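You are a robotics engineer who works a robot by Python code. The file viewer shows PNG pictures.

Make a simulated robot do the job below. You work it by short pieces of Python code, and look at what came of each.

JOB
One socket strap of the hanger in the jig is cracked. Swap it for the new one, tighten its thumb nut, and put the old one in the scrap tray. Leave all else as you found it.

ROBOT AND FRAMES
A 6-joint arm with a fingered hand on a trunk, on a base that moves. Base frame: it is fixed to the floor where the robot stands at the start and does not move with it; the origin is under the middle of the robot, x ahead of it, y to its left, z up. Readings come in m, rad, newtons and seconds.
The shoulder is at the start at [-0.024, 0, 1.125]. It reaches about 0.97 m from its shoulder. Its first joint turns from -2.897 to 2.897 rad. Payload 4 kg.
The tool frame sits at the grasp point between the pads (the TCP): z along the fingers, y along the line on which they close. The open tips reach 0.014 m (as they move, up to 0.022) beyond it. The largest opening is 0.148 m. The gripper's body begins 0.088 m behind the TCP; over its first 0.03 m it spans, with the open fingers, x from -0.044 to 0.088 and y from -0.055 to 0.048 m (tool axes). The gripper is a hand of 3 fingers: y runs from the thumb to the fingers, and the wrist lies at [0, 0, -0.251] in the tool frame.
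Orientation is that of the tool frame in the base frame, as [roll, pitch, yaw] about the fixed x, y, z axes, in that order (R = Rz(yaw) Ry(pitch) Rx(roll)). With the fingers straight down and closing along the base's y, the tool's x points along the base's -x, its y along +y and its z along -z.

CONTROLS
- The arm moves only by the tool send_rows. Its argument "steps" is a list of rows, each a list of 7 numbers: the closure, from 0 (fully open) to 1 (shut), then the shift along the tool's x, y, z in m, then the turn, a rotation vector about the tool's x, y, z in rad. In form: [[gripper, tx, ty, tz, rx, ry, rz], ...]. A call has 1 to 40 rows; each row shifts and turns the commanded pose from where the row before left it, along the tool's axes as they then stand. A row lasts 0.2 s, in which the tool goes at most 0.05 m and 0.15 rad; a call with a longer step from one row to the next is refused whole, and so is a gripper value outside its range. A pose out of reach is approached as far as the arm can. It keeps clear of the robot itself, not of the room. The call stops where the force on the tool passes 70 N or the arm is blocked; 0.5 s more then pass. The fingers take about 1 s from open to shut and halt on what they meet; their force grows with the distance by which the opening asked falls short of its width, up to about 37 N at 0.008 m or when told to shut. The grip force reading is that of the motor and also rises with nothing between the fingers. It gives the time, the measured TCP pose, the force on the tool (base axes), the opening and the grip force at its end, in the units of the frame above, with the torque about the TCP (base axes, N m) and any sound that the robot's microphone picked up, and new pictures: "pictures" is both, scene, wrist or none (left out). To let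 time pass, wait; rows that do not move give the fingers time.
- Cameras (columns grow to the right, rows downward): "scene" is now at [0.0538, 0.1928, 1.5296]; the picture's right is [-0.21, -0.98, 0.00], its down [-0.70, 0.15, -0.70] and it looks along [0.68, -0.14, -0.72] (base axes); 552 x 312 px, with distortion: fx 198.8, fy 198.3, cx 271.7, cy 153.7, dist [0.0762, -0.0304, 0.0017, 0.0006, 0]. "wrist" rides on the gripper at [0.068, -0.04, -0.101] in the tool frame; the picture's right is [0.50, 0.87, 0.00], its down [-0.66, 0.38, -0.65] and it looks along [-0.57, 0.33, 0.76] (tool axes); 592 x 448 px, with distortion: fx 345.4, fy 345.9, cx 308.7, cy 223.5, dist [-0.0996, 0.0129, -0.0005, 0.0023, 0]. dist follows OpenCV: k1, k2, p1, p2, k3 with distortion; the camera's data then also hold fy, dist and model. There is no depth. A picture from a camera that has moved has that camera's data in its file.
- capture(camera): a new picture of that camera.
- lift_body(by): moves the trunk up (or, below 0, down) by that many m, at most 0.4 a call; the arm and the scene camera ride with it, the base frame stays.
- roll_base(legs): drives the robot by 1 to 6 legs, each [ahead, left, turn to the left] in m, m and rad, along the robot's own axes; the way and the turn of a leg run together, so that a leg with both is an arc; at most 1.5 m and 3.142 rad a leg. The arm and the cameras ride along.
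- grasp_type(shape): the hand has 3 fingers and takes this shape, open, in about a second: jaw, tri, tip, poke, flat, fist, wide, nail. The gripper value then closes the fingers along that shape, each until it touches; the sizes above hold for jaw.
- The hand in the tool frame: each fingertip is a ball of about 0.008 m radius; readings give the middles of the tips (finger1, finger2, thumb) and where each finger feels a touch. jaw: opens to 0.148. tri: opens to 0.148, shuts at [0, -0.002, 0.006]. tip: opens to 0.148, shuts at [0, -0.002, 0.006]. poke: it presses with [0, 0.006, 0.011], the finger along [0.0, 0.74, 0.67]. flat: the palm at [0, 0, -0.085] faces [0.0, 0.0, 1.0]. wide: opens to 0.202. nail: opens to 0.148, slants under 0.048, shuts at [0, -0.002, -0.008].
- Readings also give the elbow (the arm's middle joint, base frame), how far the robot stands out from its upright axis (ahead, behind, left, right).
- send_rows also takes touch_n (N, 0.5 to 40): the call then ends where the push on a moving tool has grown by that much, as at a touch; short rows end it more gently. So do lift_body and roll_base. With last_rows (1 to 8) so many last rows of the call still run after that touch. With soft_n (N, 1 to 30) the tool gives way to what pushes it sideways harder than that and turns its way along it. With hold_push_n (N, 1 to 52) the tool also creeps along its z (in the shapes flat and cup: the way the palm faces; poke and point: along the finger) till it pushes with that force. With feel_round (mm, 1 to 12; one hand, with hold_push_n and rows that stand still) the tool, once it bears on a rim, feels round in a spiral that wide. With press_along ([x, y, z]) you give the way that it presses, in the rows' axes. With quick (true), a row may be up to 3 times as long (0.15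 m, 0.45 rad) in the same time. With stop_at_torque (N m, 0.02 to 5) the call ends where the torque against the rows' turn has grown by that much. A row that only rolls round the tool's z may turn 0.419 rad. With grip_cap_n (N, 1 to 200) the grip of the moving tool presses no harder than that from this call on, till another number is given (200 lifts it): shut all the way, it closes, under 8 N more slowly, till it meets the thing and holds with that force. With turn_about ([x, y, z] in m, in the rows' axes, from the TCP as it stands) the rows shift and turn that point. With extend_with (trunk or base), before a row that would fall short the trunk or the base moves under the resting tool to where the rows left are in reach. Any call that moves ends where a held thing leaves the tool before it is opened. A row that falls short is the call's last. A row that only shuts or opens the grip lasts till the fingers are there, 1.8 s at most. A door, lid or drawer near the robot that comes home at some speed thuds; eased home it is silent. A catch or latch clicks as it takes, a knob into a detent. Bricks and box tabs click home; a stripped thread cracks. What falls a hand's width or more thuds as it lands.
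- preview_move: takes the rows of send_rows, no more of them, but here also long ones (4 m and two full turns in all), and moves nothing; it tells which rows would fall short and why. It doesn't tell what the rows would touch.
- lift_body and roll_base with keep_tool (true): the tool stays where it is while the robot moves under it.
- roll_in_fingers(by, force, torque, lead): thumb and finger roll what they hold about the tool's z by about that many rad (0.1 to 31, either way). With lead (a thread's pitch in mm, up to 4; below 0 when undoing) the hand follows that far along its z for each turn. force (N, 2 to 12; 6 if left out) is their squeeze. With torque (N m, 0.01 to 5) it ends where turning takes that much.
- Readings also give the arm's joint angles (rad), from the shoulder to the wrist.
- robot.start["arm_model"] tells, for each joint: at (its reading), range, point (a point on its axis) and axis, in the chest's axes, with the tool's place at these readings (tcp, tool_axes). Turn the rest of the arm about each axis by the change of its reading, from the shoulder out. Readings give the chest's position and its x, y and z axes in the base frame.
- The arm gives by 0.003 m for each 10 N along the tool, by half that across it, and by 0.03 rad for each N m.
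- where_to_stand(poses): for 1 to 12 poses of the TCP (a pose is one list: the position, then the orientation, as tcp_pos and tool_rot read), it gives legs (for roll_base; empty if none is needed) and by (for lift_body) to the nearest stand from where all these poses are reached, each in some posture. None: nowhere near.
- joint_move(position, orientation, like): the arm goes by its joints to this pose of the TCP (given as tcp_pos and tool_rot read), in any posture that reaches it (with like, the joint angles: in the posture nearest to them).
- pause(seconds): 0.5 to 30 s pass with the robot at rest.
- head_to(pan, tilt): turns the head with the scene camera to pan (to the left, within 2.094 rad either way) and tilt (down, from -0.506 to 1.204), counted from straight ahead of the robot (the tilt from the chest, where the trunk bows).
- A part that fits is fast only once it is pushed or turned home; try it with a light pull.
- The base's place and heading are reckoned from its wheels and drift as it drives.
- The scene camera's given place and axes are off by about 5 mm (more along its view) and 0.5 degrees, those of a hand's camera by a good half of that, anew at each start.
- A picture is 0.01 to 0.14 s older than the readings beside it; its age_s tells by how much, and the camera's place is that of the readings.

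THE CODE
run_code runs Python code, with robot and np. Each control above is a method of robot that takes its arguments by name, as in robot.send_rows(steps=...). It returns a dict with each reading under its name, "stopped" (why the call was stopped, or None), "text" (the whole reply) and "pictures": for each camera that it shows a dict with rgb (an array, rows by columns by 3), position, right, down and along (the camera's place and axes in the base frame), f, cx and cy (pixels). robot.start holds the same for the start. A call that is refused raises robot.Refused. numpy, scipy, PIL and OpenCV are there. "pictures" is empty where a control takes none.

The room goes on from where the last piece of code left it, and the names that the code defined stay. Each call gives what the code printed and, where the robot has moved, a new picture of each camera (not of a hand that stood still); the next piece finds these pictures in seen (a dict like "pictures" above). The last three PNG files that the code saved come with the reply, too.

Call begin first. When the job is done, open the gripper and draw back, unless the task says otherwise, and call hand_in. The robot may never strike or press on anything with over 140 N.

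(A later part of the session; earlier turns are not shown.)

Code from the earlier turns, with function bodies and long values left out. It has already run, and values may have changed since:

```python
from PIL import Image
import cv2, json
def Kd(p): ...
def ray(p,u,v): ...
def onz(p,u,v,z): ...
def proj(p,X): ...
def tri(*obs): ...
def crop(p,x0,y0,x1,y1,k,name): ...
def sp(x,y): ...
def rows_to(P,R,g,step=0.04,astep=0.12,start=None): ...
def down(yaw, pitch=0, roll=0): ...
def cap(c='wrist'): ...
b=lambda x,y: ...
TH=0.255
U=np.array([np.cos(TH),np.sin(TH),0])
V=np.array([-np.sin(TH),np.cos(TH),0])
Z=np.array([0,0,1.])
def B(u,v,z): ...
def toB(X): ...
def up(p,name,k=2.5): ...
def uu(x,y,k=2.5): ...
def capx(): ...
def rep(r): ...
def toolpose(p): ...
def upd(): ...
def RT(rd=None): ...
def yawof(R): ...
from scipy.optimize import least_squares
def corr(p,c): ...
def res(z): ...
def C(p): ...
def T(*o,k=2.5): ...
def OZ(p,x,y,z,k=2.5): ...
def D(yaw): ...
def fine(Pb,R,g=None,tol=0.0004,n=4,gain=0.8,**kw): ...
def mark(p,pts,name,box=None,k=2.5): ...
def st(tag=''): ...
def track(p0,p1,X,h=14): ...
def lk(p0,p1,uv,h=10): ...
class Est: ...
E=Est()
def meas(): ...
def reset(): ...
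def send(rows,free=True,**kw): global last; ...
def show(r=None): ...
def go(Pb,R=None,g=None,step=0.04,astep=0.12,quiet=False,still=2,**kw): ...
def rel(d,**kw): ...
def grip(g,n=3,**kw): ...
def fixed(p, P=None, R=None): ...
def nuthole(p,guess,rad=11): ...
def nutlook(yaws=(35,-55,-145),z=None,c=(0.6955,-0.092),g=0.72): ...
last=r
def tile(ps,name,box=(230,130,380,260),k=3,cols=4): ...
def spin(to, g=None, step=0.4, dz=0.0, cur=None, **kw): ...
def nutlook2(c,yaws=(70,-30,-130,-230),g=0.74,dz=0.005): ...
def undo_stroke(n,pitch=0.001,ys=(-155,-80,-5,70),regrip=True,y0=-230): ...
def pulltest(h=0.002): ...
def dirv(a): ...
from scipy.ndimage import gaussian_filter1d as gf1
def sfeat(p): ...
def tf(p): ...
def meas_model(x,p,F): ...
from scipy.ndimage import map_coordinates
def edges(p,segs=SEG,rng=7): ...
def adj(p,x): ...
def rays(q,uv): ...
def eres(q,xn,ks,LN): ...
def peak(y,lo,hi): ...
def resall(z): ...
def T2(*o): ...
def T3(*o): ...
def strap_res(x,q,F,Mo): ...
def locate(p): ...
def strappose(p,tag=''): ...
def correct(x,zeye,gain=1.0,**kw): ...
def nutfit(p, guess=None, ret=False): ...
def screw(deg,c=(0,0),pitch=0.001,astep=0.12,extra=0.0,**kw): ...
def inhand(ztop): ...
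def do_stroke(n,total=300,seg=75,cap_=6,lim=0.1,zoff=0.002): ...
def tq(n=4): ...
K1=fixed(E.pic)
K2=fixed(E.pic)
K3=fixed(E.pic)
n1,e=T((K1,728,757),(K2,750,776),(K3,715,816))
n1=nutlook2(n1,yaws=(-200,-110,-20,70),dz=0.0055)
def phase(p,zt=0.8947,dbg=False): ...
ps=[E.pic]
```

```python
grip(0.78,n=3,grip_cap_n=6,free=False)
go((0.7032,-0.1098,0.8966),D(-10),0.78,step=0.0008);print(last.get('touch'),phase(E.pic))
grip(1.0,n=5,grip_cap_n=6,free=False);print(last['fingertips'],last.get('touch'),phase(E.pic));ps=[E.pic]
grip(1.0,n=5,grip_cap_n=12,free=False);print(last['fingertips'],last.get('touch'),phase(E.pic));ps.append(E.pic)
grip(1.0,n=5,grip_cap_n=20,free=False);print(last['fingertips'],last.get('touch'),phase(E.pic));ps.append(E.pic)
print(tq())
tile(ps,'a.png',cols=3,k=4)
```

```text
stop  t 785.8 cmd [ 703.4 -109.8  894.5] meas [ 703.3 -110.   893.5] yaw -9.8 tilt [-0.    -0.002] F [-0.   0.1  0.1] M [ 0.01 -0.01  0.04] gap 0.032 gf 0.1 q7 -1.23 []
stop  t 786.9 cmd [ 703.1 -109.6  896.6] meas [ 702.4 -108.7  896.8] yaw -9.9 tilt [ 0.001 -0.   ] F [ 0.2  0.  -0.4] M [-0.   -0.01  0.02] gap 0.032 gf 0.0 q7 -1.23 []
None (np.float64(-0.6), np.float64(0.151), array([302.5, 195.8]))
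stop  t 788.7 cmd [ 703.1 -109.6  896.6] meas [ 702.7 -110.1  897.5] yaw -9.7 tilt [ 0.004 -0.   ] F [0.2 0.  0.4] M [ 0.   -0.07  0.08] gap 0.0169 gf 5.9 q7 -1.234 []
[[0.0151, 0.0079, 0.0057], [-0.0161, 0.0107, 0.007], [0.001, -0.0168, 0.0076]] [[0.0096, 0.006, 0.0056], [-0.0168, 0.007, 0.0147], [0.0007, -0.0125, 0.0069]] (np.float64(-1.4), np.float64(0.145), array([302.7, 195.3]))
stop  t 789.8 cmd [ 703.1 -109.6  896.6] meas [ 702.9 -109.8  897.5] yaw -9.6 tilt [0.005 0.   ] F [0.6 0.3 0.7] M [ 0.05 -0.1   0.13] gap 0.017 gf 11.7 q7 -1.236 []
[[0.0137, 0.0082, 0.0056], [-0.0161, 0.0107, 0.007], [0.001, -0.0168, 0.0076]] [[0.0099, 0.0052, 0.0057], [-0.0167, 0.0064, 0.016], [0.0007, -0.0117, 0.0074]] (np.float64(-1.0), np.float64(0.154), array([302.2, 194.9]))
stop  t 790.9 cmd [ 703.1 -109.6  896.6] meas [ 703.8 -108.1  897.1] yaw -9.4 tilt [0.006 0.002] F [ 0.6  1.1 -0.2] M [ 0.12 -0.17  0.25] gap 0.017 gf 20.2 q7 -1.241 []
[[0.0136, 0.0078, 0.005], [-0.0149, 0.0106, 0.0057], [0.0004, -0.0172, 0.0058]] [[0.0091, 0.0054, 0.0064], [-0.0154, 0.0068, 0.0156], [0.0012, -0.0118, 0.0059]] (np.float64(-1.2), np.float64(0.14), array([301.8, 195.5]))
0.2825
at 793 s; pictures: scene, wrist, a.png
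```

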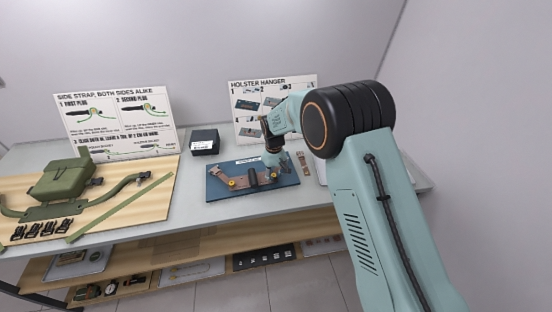

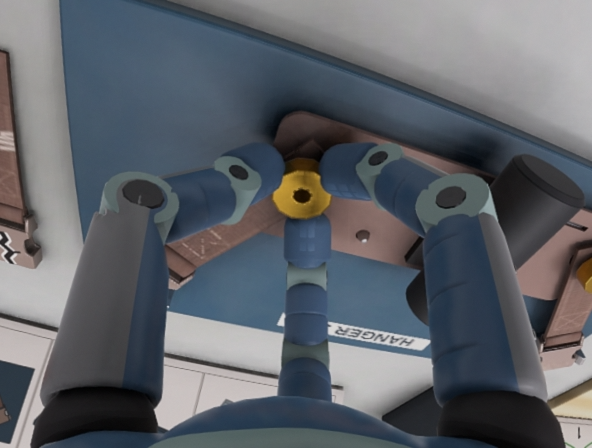

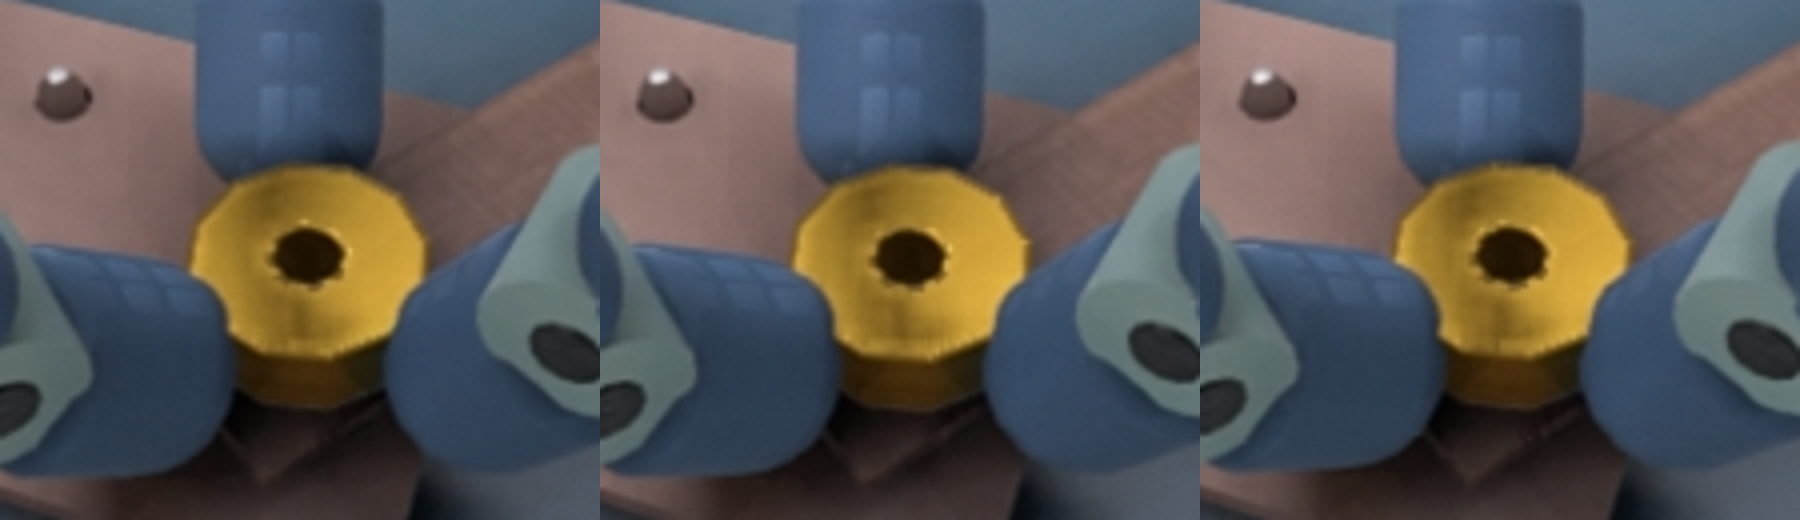

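```python
grip(0.78,n=3,grip_cap_n=6,free=False)
go((0.7032,-0.1098,0.8995),D(-10),0.78,step=0.001,quiet=True)
go((0.7032,-0.1098,0.8995),D(-40),0.78,quiet=True)
go((0.7032,-0.1098,0.8977),D(-40),0.79,step=0.0008);print(last.get('touch'),phase(E.pic))
grip(1.0,n=5,grip_cap_n=6,free=False);print(last['fingertips'],last.get('touch'),phase(E.pic));ps=[E.pic]
grip(1.0,n=5,grip_cap_n=12,free=False);print(last['fingertips'],last.get('touch'),phase(E.pic));ps.append(E.pic)
print(tq())
tile(ps,'a.png',cols=2,k=4)
```

```text
stop  t 794.4 cmd [ 703.1 -109.6  896.6] meas [ 703.  -108.8  896.9] yaw -9.8 tilt [ 0.002 -0.001] F [-0.   0.5 -0.1] M [ 0.01  0.01 -0.01] gap 0.0317 gf 0.1 q7 -1.23 []
stop  t 798.1 cmd [ 703.2 -109.8  897.7] meas [ 703.5 -110.1  897.6] yaw -39.7 tilt [ 0.001 -0.002] F [ 0.2 -0.2  0.7] M [-0.   -0.05  0.01] gap 0.0305 gf 0.1 q7 -0.71 []
[None, [-0.0198, 0.0117, 0.0151], None] (np.float64(-2.0), np.float64(0.141), array([305.2, 193.6]))
stop  t 799.8 cmd [ 703.2 -109.8  897.7] meas [ 703.2 -110.3  897.5] yaw -39.7 tilt [-0.    -0.001] F [ 0.1 -0.4  1.3] M [0.02 0.   0.  ] gap 0.0193 gf 5.1 q7 -0.71 []
[[0.0174, 0.0101, 0.0062], [-0.0149, 0.0071, 0.0046], [-0.0001, -0.0162, 0.0054]] [[0.0118, 0.0066, 0.0059], [-0.0106, 0.0051, 0.0047], [-0.0001, -0.0096, 0.0057]] (np.float64(-2.4), np.float64(0.135), array([306.4, 193.3]))
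stop  t 800.9 cmd [ 703.2 -109.8  897.7] meas [ 703.4 -110.2  897.1] yaw -39.7 tilt [-0.    -0.002] F [ 0.2 -0.4  0.1] M [-0.    0.03 -0.03] gap 0.0201 gf 11.7 q7 -0.709 []
[[0.0168, 0.0088, 0.0055], [-0.0152, 0.0067, 0.0053], [-0.0004, -0.0148, 0.0061]] [[0.0118, 0.0059, 0.0049], [-0.0084, 0.0054, 0.0049], [0.0004, -0.0097, 0.005]] (np.float64(-1.4), np.float64(0.151), array([306.5, 193.8]))
-0.0175
at 803 s; pictures: scene, wrist, a.png
```

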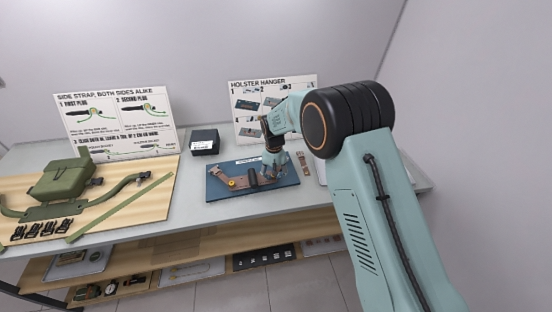

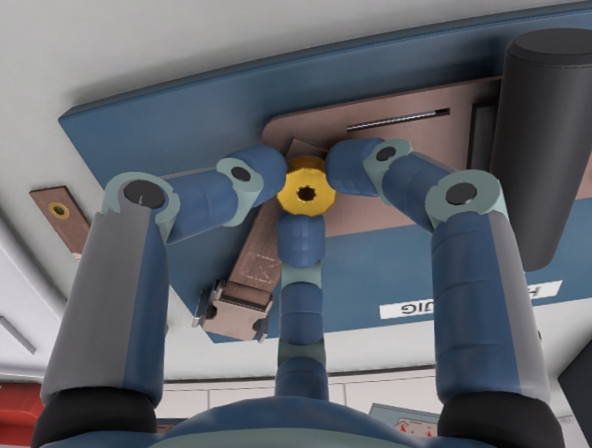

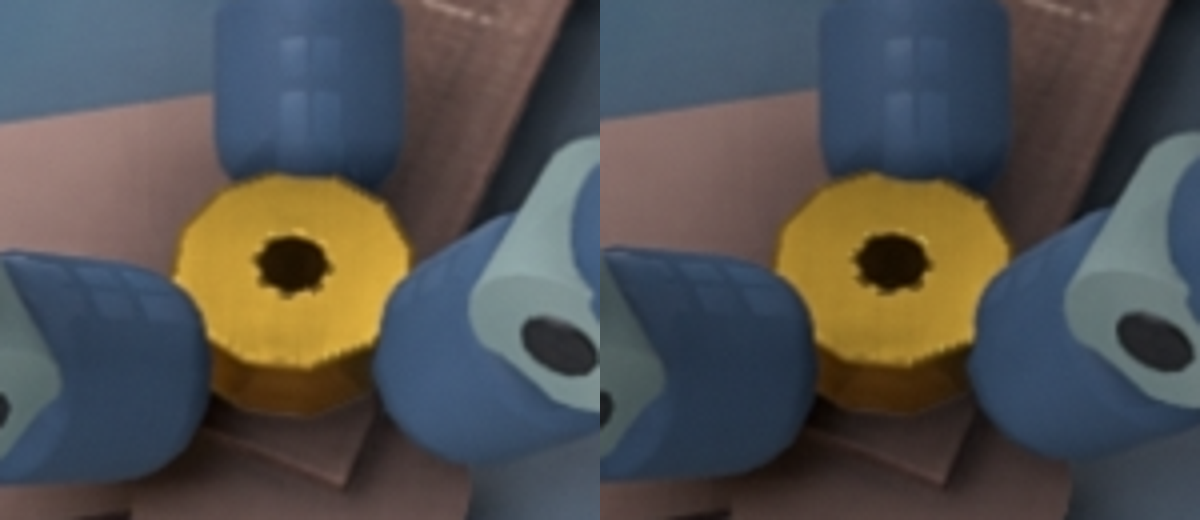

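```python
grip(1.0,n=5,grip_cap_n=22,free=False);print(last['fingertips'],last.get('touch'),phase(E.pic));ps=[E.pic]
c=(0.0005,0.0008)
def tighten(n,d=4,target=0.32):
    best=0
    for i in range(n):
        r=screw(d,c=c,pitch=0.001,astep=0.035);ps.append(E.pic);m=np.mean([r['moment'][2],tq(3)]+[tq(1)]);ph=phase(E.pic)
        F=toB(r['mean force']);tz=[t[2] if t else None for t in (r.get('touch') or [])]
        print('yaw %.1f tq %.3f'%(np.degrees(yawof(toolpose(E.pic)[1])-TH),m),'nut',ph,'F',F.round(1),'touch z',tz,'tips z',[t[2] for t in r['fingertips']],'gap',r['finger_gap'],r['stopped'] or '')
        if r['stopped'] or m>target or np.linalg.norm(F[:2])>4 or m<best-0.07: break
        best=max(best,m)
tighten(6)
tile(ps,'a.png',cols=4,k=3)
```

```text
stop  t 804.2 cmd [ 703.2 -109.8  897.7] meas [ 702.5 -110.7  897.8] yaw -39.8 tilt [ 0.001 -0.003] F [ 0.1 -0.7 -0.1] M [-0.02  0.01 -0.08] gap 0.0189 gf 21.6 q7 -0.709 []
[[0.0168, 0.0088, 0.0055], [-0.0137, 0.0034, 0.0034], [-0.0003, -0.0151, 0.0057]] [[0.0128, 0.0061, 0.0047], [-0.0086, 0.0024, 0.0041], [-0.0004, -0.0097, 0.0048]] (np.float64(0.7), np.float64(0.163), array([307.9, 193.7]))
yaw -44.0 tq -0.120 nut (np.float64(0.4), np.float64(0.18), array([308.6, 192.3])) F [ 0.4 -2.3  0.1] touch z [0.0048, 0.0044, 0.0048] tips z [0.0056, 0.0042, 0.0057] gap 0.0185
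at 808 s; pictures: scene, wrist, a.png
```

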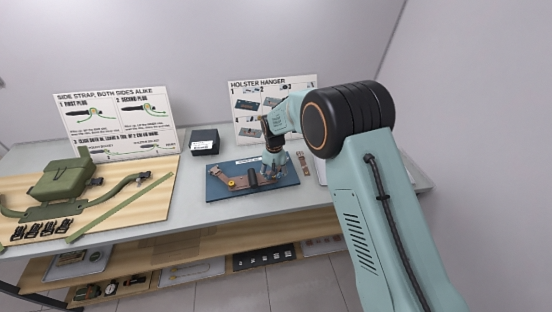

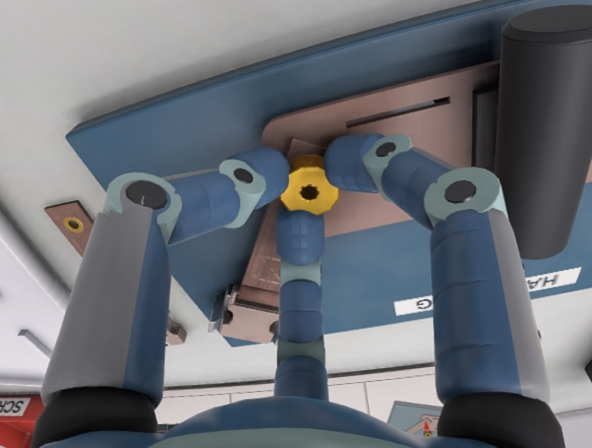

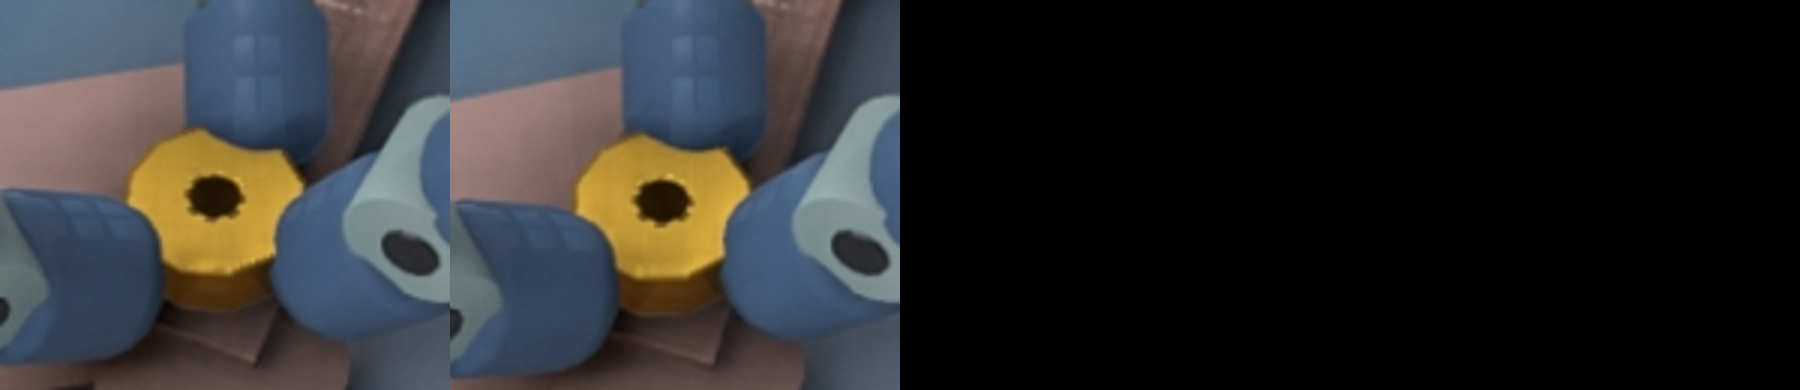

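```python
grip(0.78,n=3,grip_cap_n=6,free=False)
rel((0,0,0.002),quiet=True)
def hole2(p):
    # centre of the nut from its left and right outline, plus the hole
    h,ws,w=nutfit(p,(303,193));return ws.mean(),h
def centre(y0,it=3):
    for k in range(it):
        off=[]
        for y in (y0-90,y0):
            spin(y,free=False);u,h=hole2(E.pic);off.append((u-303.0)*0.000405);print('   yaw',y,round(u,1),np.round(h,1),end='')
        # picture right = view azimuth + 90
        d=off[0]*dirv(y0-90+30+90)+off[1]*dirv(y0+30+90);print(' offset mm',(d*1000).round(2))
        if np.linalg.norm(d)<0.00045: return True
        rel(d*0.9,quiet=True,free=False)
    return False
for y in (-200,-110,-20,70):
    spin(y,free=False);print(y,hole2(E.pic),phase(E.pic))
```

```text
stop  t 808.9 cmd [ 703.2 -109.8  897.7] meas [ 703.  -109.4  897.9] yaw -43.8 tilt [-0.001 -0.001] F [ 0.3 -1.3 -0.1] M [ 0.01 -0.    0.01] gap 0.0338 gf 0.0 q7 -0.639 []
-200 (np.float64(298.4084443540539), (np.float64(298.05115328559657), np.float64(193.98308092009373))) (np.float64(-0.1), np.float64(0.132), array([298.1, 194. ]))
-110 (np.float64(299.136546452404), (np.float64(299.1726209294973), np.float64(188.92886500158076))) (np.float64(1.8), np.float64(0.144), array([299.2, 188.9]))
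-20 (np.float64(305.73179748558977), (np.float64(305.8405257716733), np.float64(188.60404666962037))) (np.float64(0.8), np.float64(0.153), array([305.8, 188.6]))
70 (np.float64(307.3681512868532), (np.float64(305.3668382116436), np.float64(195.86040527500805))) (np.float64(0.7), np.float64(0.157), array([305.4, 196.2]))
at 816 s; pictures: scene, wrist
```

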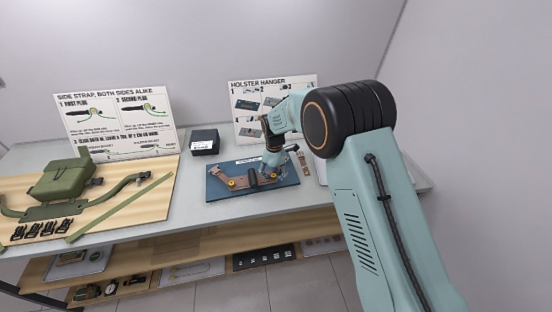

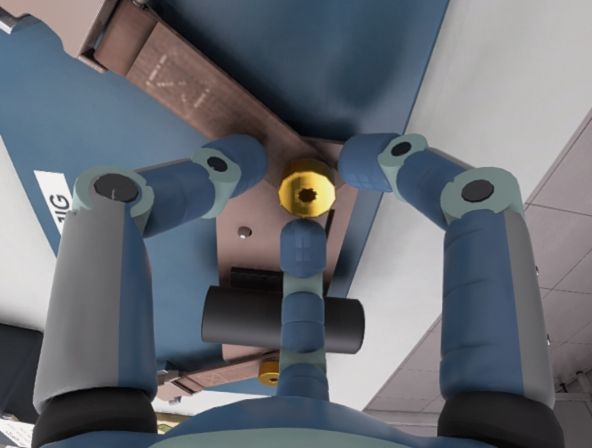

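```python
def centre(y0,z,it=4):
    for k in range(it):
        off=[]
        for y in (y0-90,y0):
            spin(y,free=False);u,h=hole2(E.pic);off.append((u-302.7)*0.000405);print('   yaw',y,round(u,1),np.round(h,1),end='')
        d=off[0]*dirv(y0-90+30+90)+off[1]*dirv(y0+30+90);print(' offset mm',(d*1000).round(2))
        dz=z-toB(E.P)[2]
        if np.linalg.norm(d)<0.0005 and abs(dz)<0.0002: return True
        rel(d*0.9+[0,0,dz],quiet=True,free=False,step=0.001)
    return False
print(centre(-71,0.8982));show();print(last.get('touch'),phase(E.pic))
```

```text
yaw -161 300.1 [299.9 191.2]   yaw -71 302.7 [302.8 186.2] offset mm [-0.8   0.71  0.  ]
   yaw -161 301.9 [301.8 194.3]   yaw -71 302.5 [302.6 193.1] offset mm [-0.29  0.15 -0.  ]
True
stop  t 823.0 cmd [ 702.5 -109.2  898.2] meas [ 702.7 -108.6  899. ] yaw -70.8 tilt [ 0.003 -0.003] F [-0.1 -0.  -0.3] M [-0.02 -0.01 -0.02] gap 0.0337 gf 0.1 q7 -0.164 []
None (np.float64(0.0), np.float64(0.132), array([302.6, 193.1]))
at 823 s; pictures: scene, wrist
```

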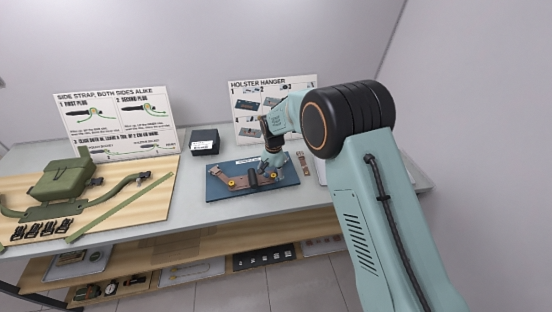

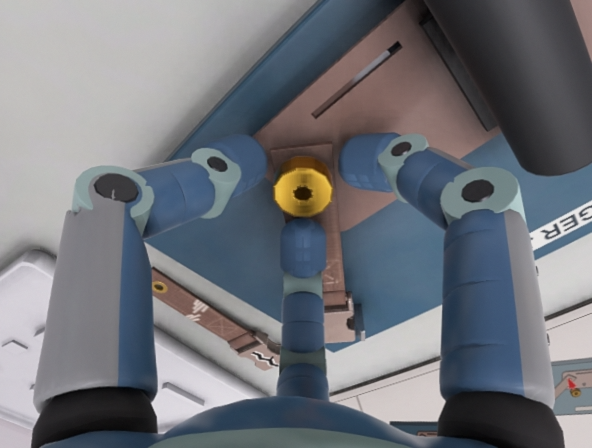

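```python
rel((0,0,-0.0006),free=False);print(hole2(E.pic),last.get('touch'))
grip(1.0,n=4,grip_cap_n=6,free=False);print(last['fingertips'],last.get('touch'),phase(E.pic));ps=[E.pic]
grip(1.0,n=4,grip_cap_n=16,free=False);print(last['fingertips'],last.get('touch'),phase(E.pic));ps.append(E.pic)
c=(0,0)
def tighten(n,d=5,target=0.32):
    best=-1
    for i in range(n):
        r=screw(d,c=c,pitch=0.001,astep=0.045);ps.append(E.pic);m=(r['moment'][2]+2*tq(2))/3;ph=phase(E.pic)
        F=toB(r['mean force']);tz=[t[2] if t else None for t in (r.get('touch') or [])]
        ang=[round(float(np.degrees(np.arctan2(t[1],t[0])))) for t in r['fingertips']]
        print('yaw %.1f tq %.3f'%(np.degrees(yawof(toolpose(E.pic)[1])-TH),m),'nut',float(ph[0]),ph[2],'F',F.round(1),'touch z',tz,'tips z',[t[2] for t in r['fingertips']],ang,r['stopped'] or '')
        if r['stopped'] or m>target or np.linalg.norm(F[:2])>3.5 or m<best-0.07 or abs(ph[2][0]-302.7)>5: break
        best=max(best,m)
tighten(6)
tile(ps,'a.png',cols=4,k=3)
```

```text
stop  t 823.7 cmd [ 702.5 -109.2  897.6] meas [ 703.3 -109.2  897.6] yaw -70.9 tilt [ 0.003 -0.003] F [-0.3 -0.1  0.6] M [0.02 0.03 0.01] gap 0.0338 gf 0.0 q7 -0.161 []
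(np.float64(301.3189610574191), (np.float64(301.55048859934857), np.float64(193.00325732899023))) [None, [-0.0183, 0.0128, 0.0144], None]
stop  t 825.5 cmd [ 702.5 -109.2  897.6] meas [ 703.1 -109.3  897.4] yaw -70.9 tilt [ 0.003 -0.002] F [-0.1 -0.3  0.4] M [0.   0.01 0.  ] gap 0.0212 gf 4.8 q7 -0.161 []
[[0.0161, 0.0083, 0.0046], [-0.0143, 0.0076, 0.0055], [0.0002, -0.0174, 0.006]] [[0.0111, 0.0066, 0.005], [-0.0084, 0.0054, 0.0051], [-0.0006, -0.0123, 0.0065]] (np.float64(-0.0), np.float64(0.112), array([302.2, 193.3]))
stop  t 826.4 cmd [ 702.5 -109.2  897.6] meas [ 703.2 -109.3  897.3] yaw -71.0 tilt [ 0.003 -0.002] F [-0.5 -0.   0. ] M [-0.01  0.04 -0.02] gap 0.0205 gf 11.2 q7 -0.161 []
[[0.0147, 0.009, 0.0055], [-0.0132, 0.0074, 0.0053], [-0.0006, -0.0169, 0.0053]] [[0.0105, 0.0061, 0.0054], [-0.0092, 0.0048, 0.0048], [-0.0011, -0.0118, 0.0057]] (np.float64(0.1), np.float64(0.109), array([302.4, 194. ]))
yaw -75.7 tq 0.040 nut 1.5 [302.4 193.2] F [ 0.5 -0.9  0. ] touch z [0.0058, 0.0054, 0.0062] tips z [0.0055, 0.0053, 0.0053] [31, 146, -92] 
yaw -80.7 tq 0.100 nut -0.1 [302.3 192.7] F [ 0.6 -0.8 -0.1] touch z [0.0049, 0.0051, 0.0055] tips z [0.0054, 0.0051, 0.0052] [33, 145, -90] 
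yaw -85.8 tq 0.123 nut -4.2 [301.6 192.2] F [ 0.2 -0.9 -0. ] touch z [0.0049, 0.0054, 0.0068] tips z [0.0055, 0.0056, 0.0052] [31, 146, -90] 
yaw -90.6 tq 0.150 nut -9.0 [302.7 192. ] F [ 2.3 -0.4  0. ] touch z [0.0047, 0.005, 0.0056] tips z [0.0055, 0.0051, 0.0052] [31, 139, -90] 
yaw -95.7 tq 0.183 nut -13.4 [302.4 192.7] F [ 1.8 -3.4  0.4] touch z [0.0048, 0.0057, 0.0053] tips z [0.0055, 0.0048, 0.0052] [31, 146, -90]
at 837 s; pictures: scene, wrist, a.png
```

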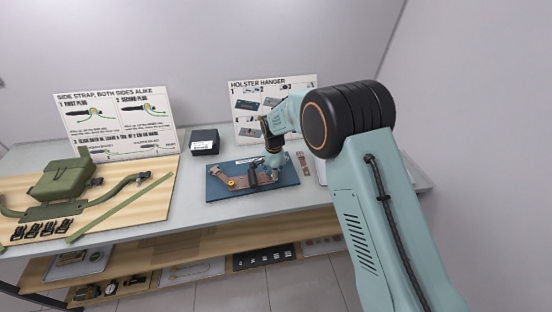

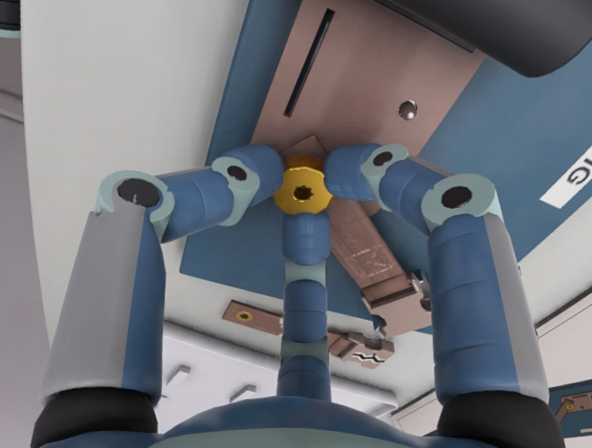

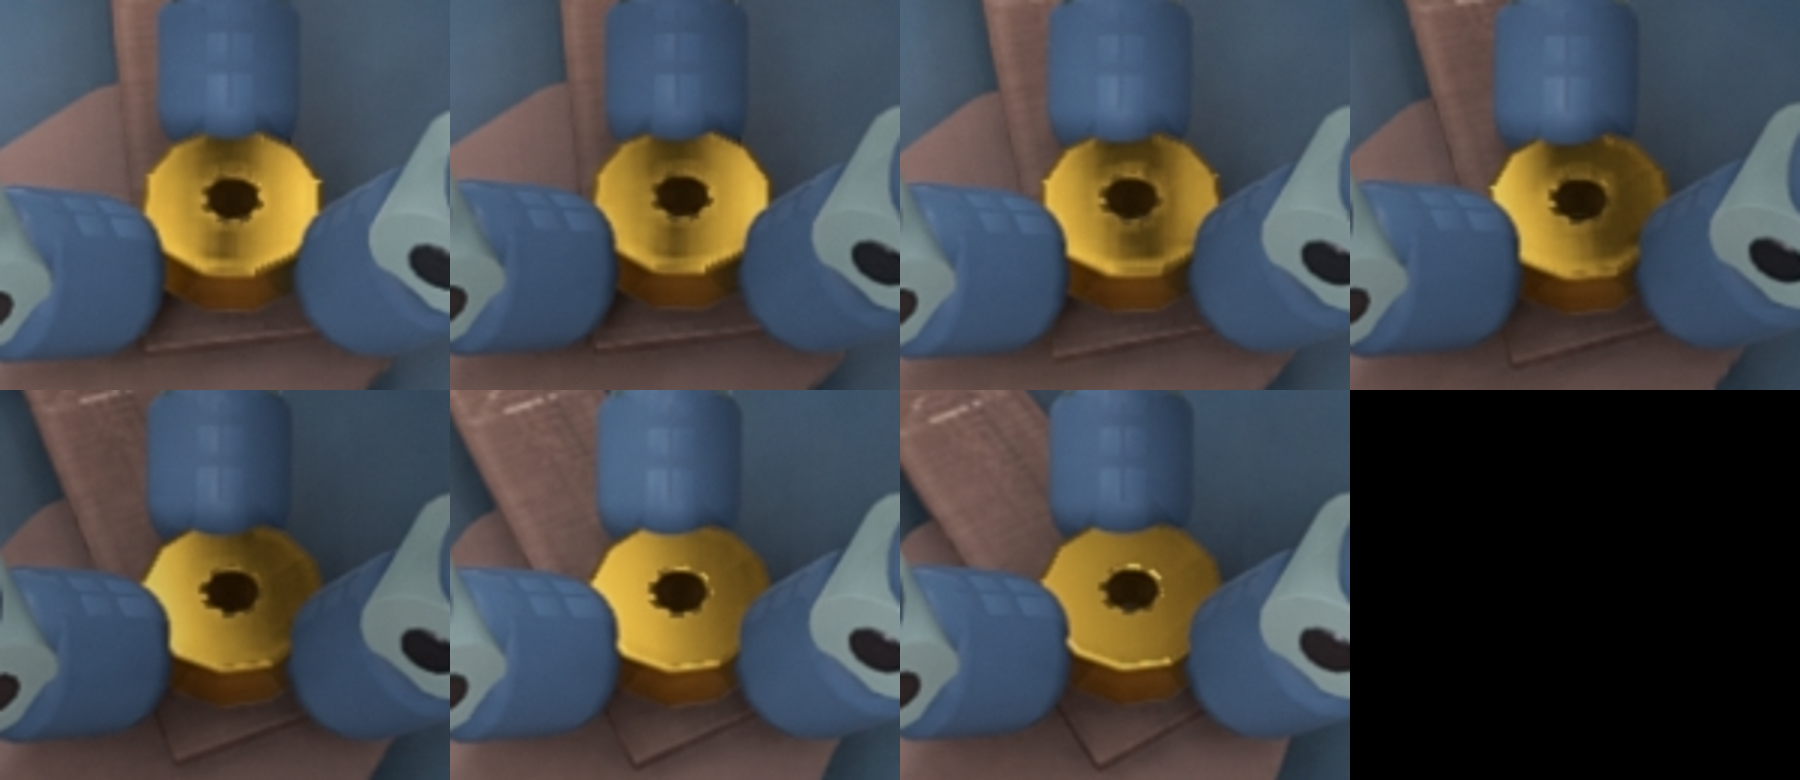

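```python
def relieve():
    F=toB(robot.pause(seconds=0.6)['mean force'])
    if np.linalg.norm(F[:2])>2:
        d=np.r_[F[:2]/np.linalg.norm(F[:2])*0.0005,0];rel(d,free=False,quiet=True);print('   relieve',F.round(1),'->',toB(last['mean force']).round(1))
def tighten(n,d=5,target=0.32):
    best=-1
    for i in range(n):
        relieve()
        r=screw(d,c=c,pitch=0.001,astep=0.045);ps.append(E.pic);m=(r['moment'][2]+2*tq(2))/3;ph=phase(E.pic)
        F=toB(r['mean force']);tz=[t[2] if t else None for t in (r.get('touch') or [])]
        ang=[round(float(np.degrees(np.arctan2(t[1],t[0])))) for t in r['fingertips']]
        print('yaw %.1f tq %.3f'%(np.degrees(yawof(toolpose(E.pic)[1])-TH),m),'nut',float(ph[0]),ph[2],'F',F.round(1),'touch z',tz,'tips z',[t[2] for t in r['fingertips']],ang,r['grasp_force'],r['stopped'] or '')
        if r['stopped'] or m>target or np.linalg.norm(F[:2])>5 or m<best-0.07 or abs(ph[2][0]-302.7)>5: break
        best=max(best,m)
ps=[];tighten(6,target=0.28)
tile(ps,'a.png',cols=3,k=3.5)
```

```text
relieve [ 2.1 -2.9 -0.5] -> [ 1.3 -1.7  0.2]
yaw -100.5 tq 0.170 nut 12.2 [301.5 191.8] F [ 0.3 -1.3 -0.1] touch z [0.0051, 0.0052, 0.0058] tips z [0.0055, 0.0048, 0.0052] [31, 146, -90] 15.8 
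yaw -105.6 tq 0.223 nut 9.2 [301.2 191.3] F [ 0.2 -1.4  0.1] touch z [0.0046, 0.0043, 0.0055] tips z [0.0044, 0.0048, 0.0052] [25, 146, -90] 15.8 
yaw -110.7 tq 0.187 nut 4.1 [301.2 191.2] F [ 0.1 -0.8  0.2] touch z [0.0054, 0.0059, 0.0042] tips z [0.0044, 0.0048, 0.0052] [25, 146, -90] 16.1 
yaw -115.5 tq 0.210 nut -0.1 [301.3 192. ] F [-0.8 -2.9 -0.2] touch z [0.005, 0.0044, 0.0061] tips z [0.0045, 0.0048, 0.0052] [35, 146, -90] 16.3 
   relieve [-1.  -3.   0.5] -> [-0.1 -1.2 -0. ]
yaw -120.6 tq 0.110 nut -9.3 [301.8 191.7] F [-0.  -0.3  0.2] touch z [0.0048, 0.0049, 0.0049] tips z [0.0045, 0.0056, 0.0052] [35, 152, -90] 15.4
at 852 s; pictures: scene, wrist, a.png
```

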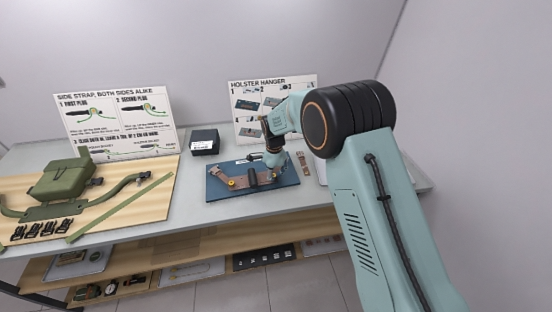

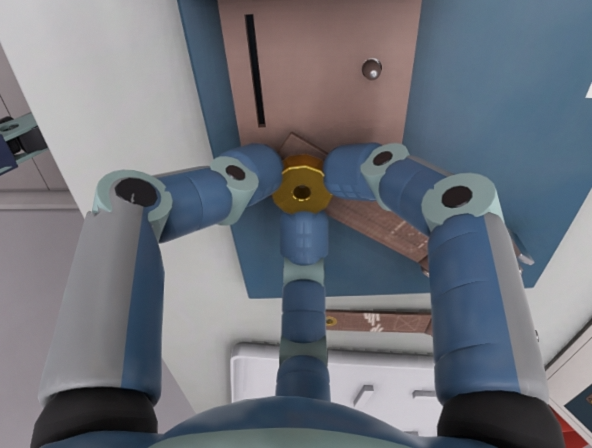

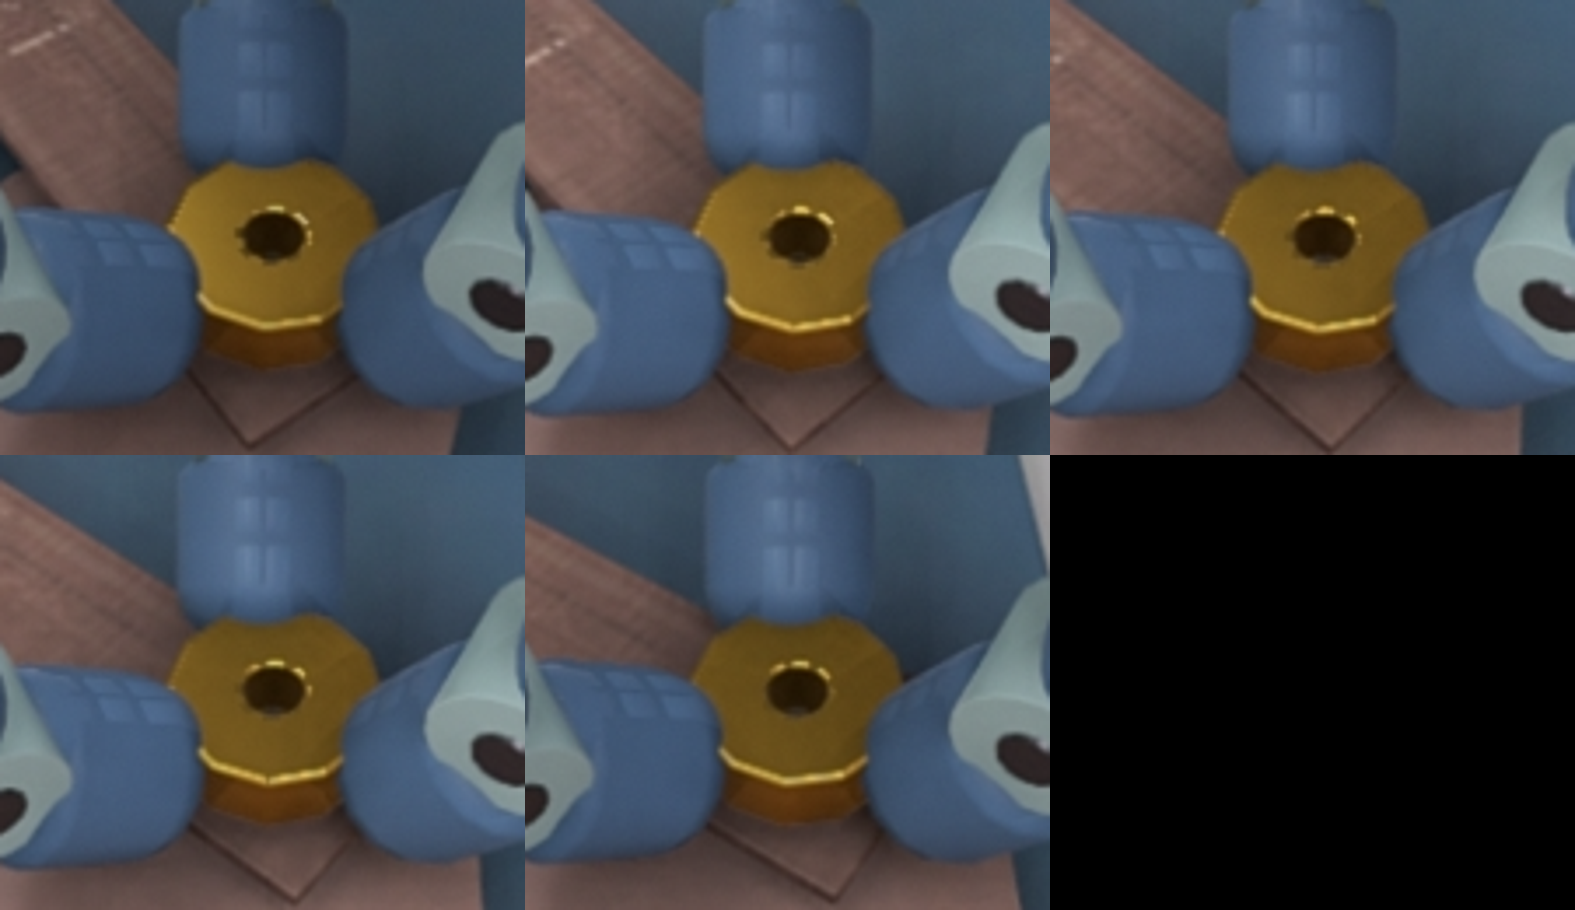

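```python
print(last['text'])
def ortho(p,z,cen=(0.735,-0.11),half=0.12,n=600):
    q=C(fixed(p,P=toolpose(p)[0]))
    g=(np.arange(n)+.5)/n*2*half-half
    uu_,vv_=np.meshgrid(cen[0]-g,cen[1]-g,indexing='ij')
    X=uu_[...,None]*U+vv_[...,None]*V+z*Z;Xc=(X-q['position'])
    ok=(Xc@q['along']>0.03)&(np.abs(Xc@q['right'])<1.1*(Xc@q['along']))&(np.abs(Xc@q['down'])<0.85*(Xc@q['along']))
    uv=proj(q,X.reshape(-1,3)).reshape(n,n,2).astype(np.float32)
    return cv2.remap(p['rgb'],uv[...,0],uv[...,1],cv2.INTER_CUBIC)*ok[...,None]
Image.fromarray(np.hstack([ortho(p,0.8767) for p in (ps[0],ps[3],ps[4])]).astype(np.uint8)).save('a.png')
```

```text
time: 851.2
tcp_pos: [0.7087, 0.0706, 0.8982]
tool_rot: [3.138, -0.003, 1.29]
wrist_force: [0.3, 0.4, 0.0]
mean force: [0.08, -0.33, 0.17]
moment: [0.02, -0.02, 0.11]
finger_gap: 0.0212
grasp_force: 15.4
shape: tip
fingertips: [[0.0142, 0.0099, 0.0045], [-0.012, 0.0063, 0.0056], [0.0001, -0.0175, 0.0052]]
touch: [[0.0092, 0.0058, 0.0048], [-0.0094, 0.0047, 0.0049], [-0.0001, -0.0121, 0.0049]]
joint angles: [-0.138, 0.679, 0.0, 1.511, -0.024, 0.815, 0.702]
elbow: [0.4519, -0.0431, 1.3546]
joints allow a turn about the tool's z of: [2.269, -3.665]
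trunk travel left (down, up): [-0.275, 0.042]
robot x, y, heading: [0.1995, -0.1461, 0.268]
stands out: [0.605, 0.278, 0.349, 0.26]
chest position: [0.1477, -0.1651, 1.1294]
chest axes: [[0.9559, 0.2622, -0.1323], [-0.2645, 0.9644, 0.0], [0.1275, 0.035, 0.9912]]
head pan, tilt: [-0.208, 0.798]
at 852 s; pictures: a.png
```

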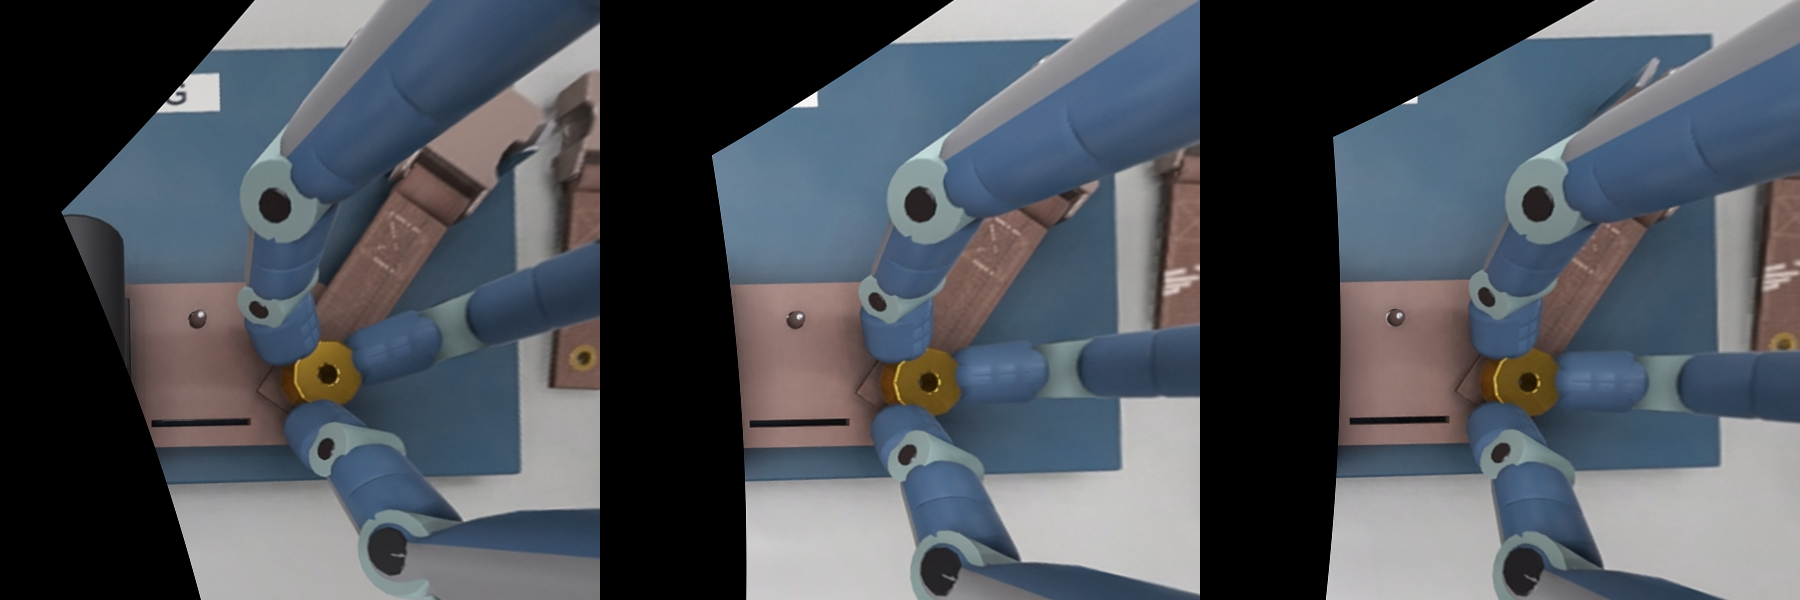

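```python
import inspect
print(last['text'])
print(toB(E.P))
```

```text
time: 851.2
tcp_pos: [0.7087, 0.0706, 0.8982]
tool_rot: [3.138, -0.003, 1.29]
wrist_force: [0.3, 0.4, 0.0]
mean force: [0.08, -0.33, 0.17]
moment: [0.02, -0.02, 0.11]
finger_gap: 0.0212
grasp_force: 15.4
shape: tip
fingertips: [[0.0142, 0.0099, 0.0045], [-0.012, 0.0063, 0.0056], [0.0001, -0.0175, 0.0052]]
touch: [[0.0092, 0.0058, 0.0048], [-0.0094, 0.0047, 0.0049], [-0.0001, -0.0121, 0.0049]]
joint angles: [-0.138, 0.679, 0.0, 1.511, -0.024, 0.815, 0.702]
elbow: [0.4519, -0.0431, 1.3546]
joints allow a turn about the tool's z of: [2.269, -3.665]
trunk travel left (down, up): [-0.275, 0.042]
robot x, y, heading: [0.1995, -0.1461, 0.268]
stands out: [0.605, 0.278, 0.349, 0.26]
chest position: [0.1477, -0.1651, 1.1294]
chest axes: [[0.9559, 0.2622, -0.1323], [-0.2645, 0.9644, 0.0], [0.1275, 0.035, 0.9912]]
head pan, tilt: [-0.208, 0.798]
[ 0.7026 -0.1101  0.8975]
at 852 s; pictures: none, as the robot has not moved
```

```python
def snd(r):
    for l in r['text'].split('\n'):
        if any(k in l.lower() for k in('sound','crack','click','thud','hear')): print('   SOUND:',l)
def tq(n=4):
    o=[]
    for i in range(n):
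        r=robot.pause(seconds=0.5);snd(r);o.append(r['moment'][2])
    return np.mean(o)
print(tq(3))
ps=[]
tighten(4,target=0.27);snd(last)
print(last['text'])
up(E.pic,'a.png')
```

```text
0.08666666666666667
yaw -125.8 tq 0.183 nut -9.6 [301.2 191.4] F [-0.8 -2.7 -0. ] touch z [0.0048, 0.0048, 0.0055] tips z [0.0052, 0.0045, 0.0052] [30, 147, -90] 15.4 
   relieve [-0.8 -3.  -0.1] -> [-0.3 -1.3 -0.1]
yaw -130.5 tq 0.203 nut -13.7 [302.1 190.9] F [ 0.5 -2.6  0.4] touch z [0.0048, 0.0043, 0.005] tips z [0.0056, 0.0045, 0.0052] [31, 147, -90] 15.7 
   relieve [ 0.8 -3.1 -0.1] -> [ 0.4 -1.1 -0.4]
yaw -135.4 tq 0.173 nut 10.8 [301.9 190.6] F [-0.3 -0.3  0. ] touch z [0.0051, 0.0047, 0.0044] tips z [0.0056, 0.0045, 0.0052] [31, 147, -90] 16.1 
yaw -140.8 tq 0.087 nut 10.9 [306.9 191.1] F [-3.7  1.   0.2] touch z [0.0071, 0.0039, 0.0055] tips z [0.0055, 0.005, 0.0044] [30, 180, -90] 16.2 
time: 865.3
tcp_pos: [0.7051, 0.0689, 0.8966]
tool_rot: [3.135, -0.004, 0.94]
wrist_force: [-5.0, -0.7, 0.1]
mean force: [-3.87, 0.04, 0.24]
moment: [0.01, -0.1, 0.13]
finger_gap: 0.0206
grasp_force: 16.2
shape: tip
fingertips: [[0.0161, 0.0094, 0.0055], [-0.0143, 0.0, 0.005], [-0.0001, -0.0152, 0.0044]]
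touch: [[0.0115, 0.0067, 0.0071], [-0.0091, -0.0011, 0.0039], [0.0007, -0.0116, 0.0055]]
joint angles: [-0.138, 0.677, 0.0, 1.517, -0.028, 0.812, 1.056]
elbow: [0.4517, -0.0415, 1.3551]
joints allow a turn about the tool's z of: [1.92, -4.014]
trunk travel left (down, up): [-0.275, 0.042]
robot x, y, heading: [0.1995, -0.1461, 0.268]
stands out: [0.608, 0.278, 0.35, 0.26]
chest position: [0.1472, -0.1651, 1.1294]
chest axes: [[0.956, 0.2622, -0.1318], [-0.2645, 0.9644, -0.0001], [0.1271, 0.035, 0.9913]]
head pan, tilt: [-0.208, 0.798]
at 866 s; pictures: scene, wrist, a.png
```

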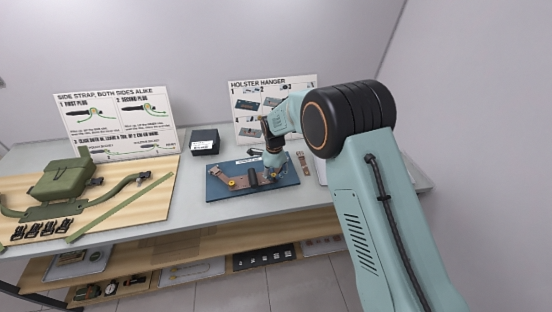

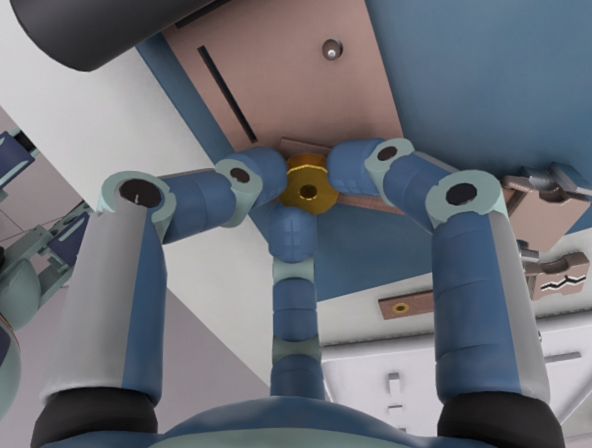

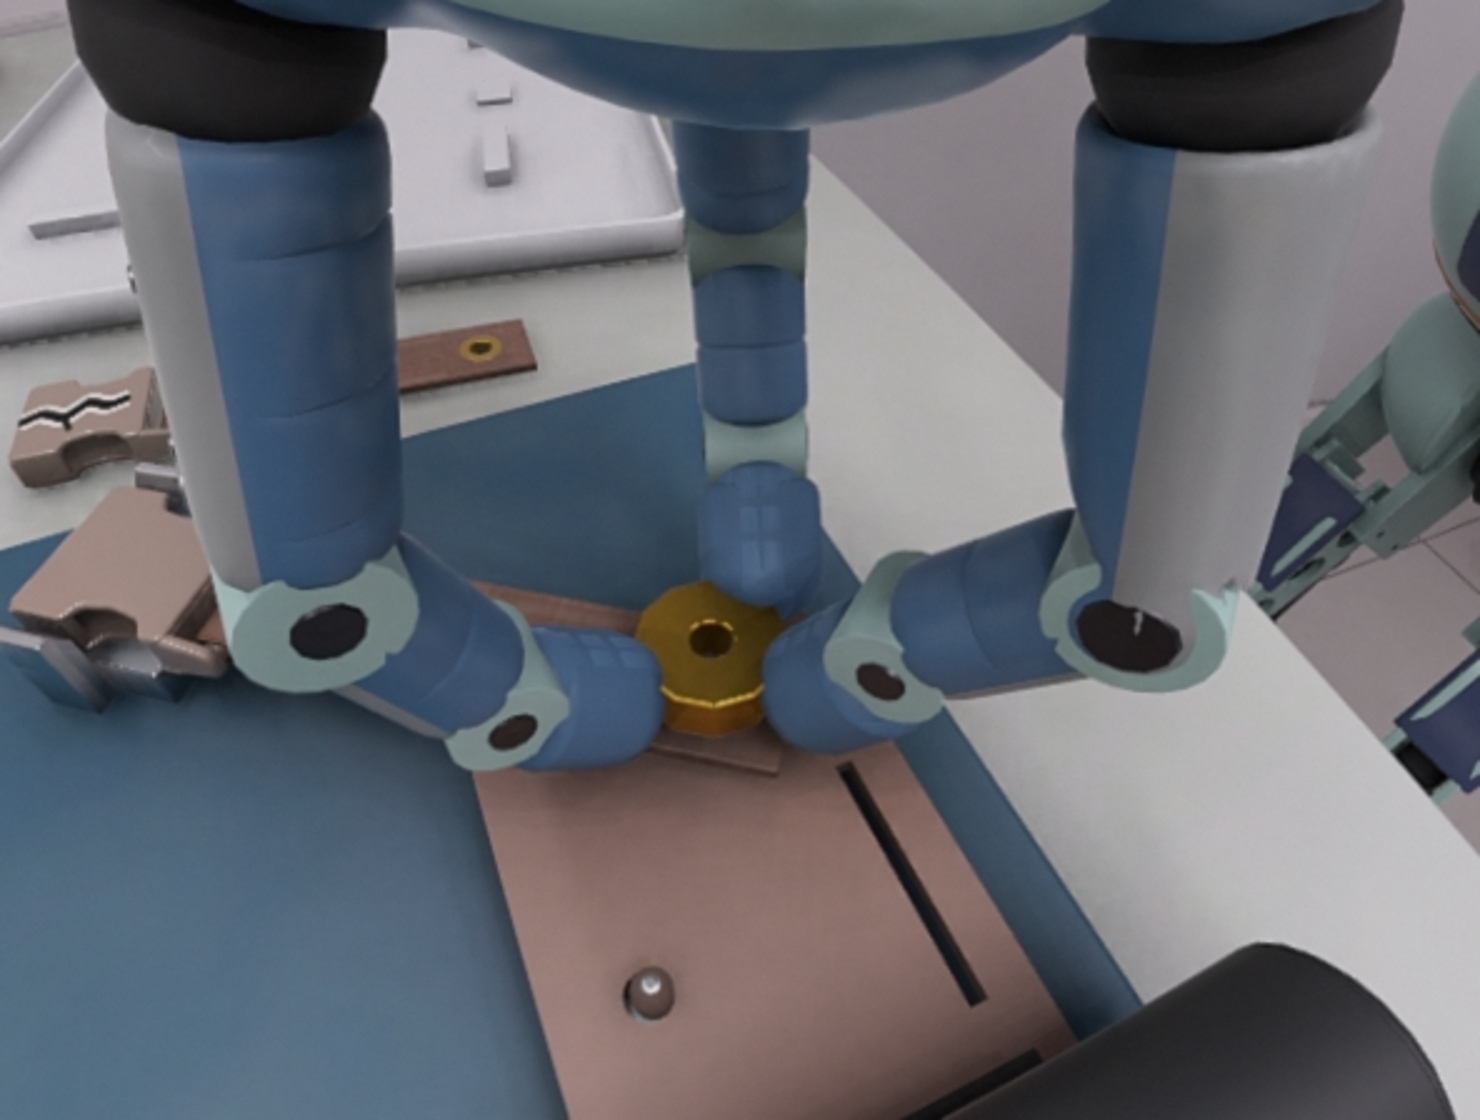

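```python
grip(0.78,n=4,grip_cap_n=6,free=False);snd(last)
rel((0,0,0.003),free=False,quiet=True)
spin(-60,free=False)
print(centre(-30,0.8978))
print(toB(E.P),phase(E.pic))
up(E.pic,'a.png')
```

```text
stop  t 869.0 cmd [ 702.6 -111.1  897.4] meas [ 699.1 -110.6  897.4] yaw -141.0 tilt [ 0.007 -0.001] F [-0.6 -0.   0.6] M [-0.   -0.01  0.  ] gap 0.0301 gf 0.1 q7 1.063 []
   yaw -120 307.5 [307.5 185. ]   yaw -30 305.8 [306.  193.4] offset mm [1.92 1.26 0.  ]
   yaw -120 300.6 [300.7 194. ]   yaw -30 302.4 [302.6 192.5] offset mm [-0.83 -0.12 -0.  ]
   yaw -120 303.0 [303.  194.6]   yaw -30 303.5 [303.6 194.4] offset mm [0.1  0.31 0.  ]
True
[ 0.7036 -0.11    0.8978] (np.float64(13.2), np.float64(0.153), array([303.6, 194.4]))
at 881 s; pictures: scene, wrist, a.png
```

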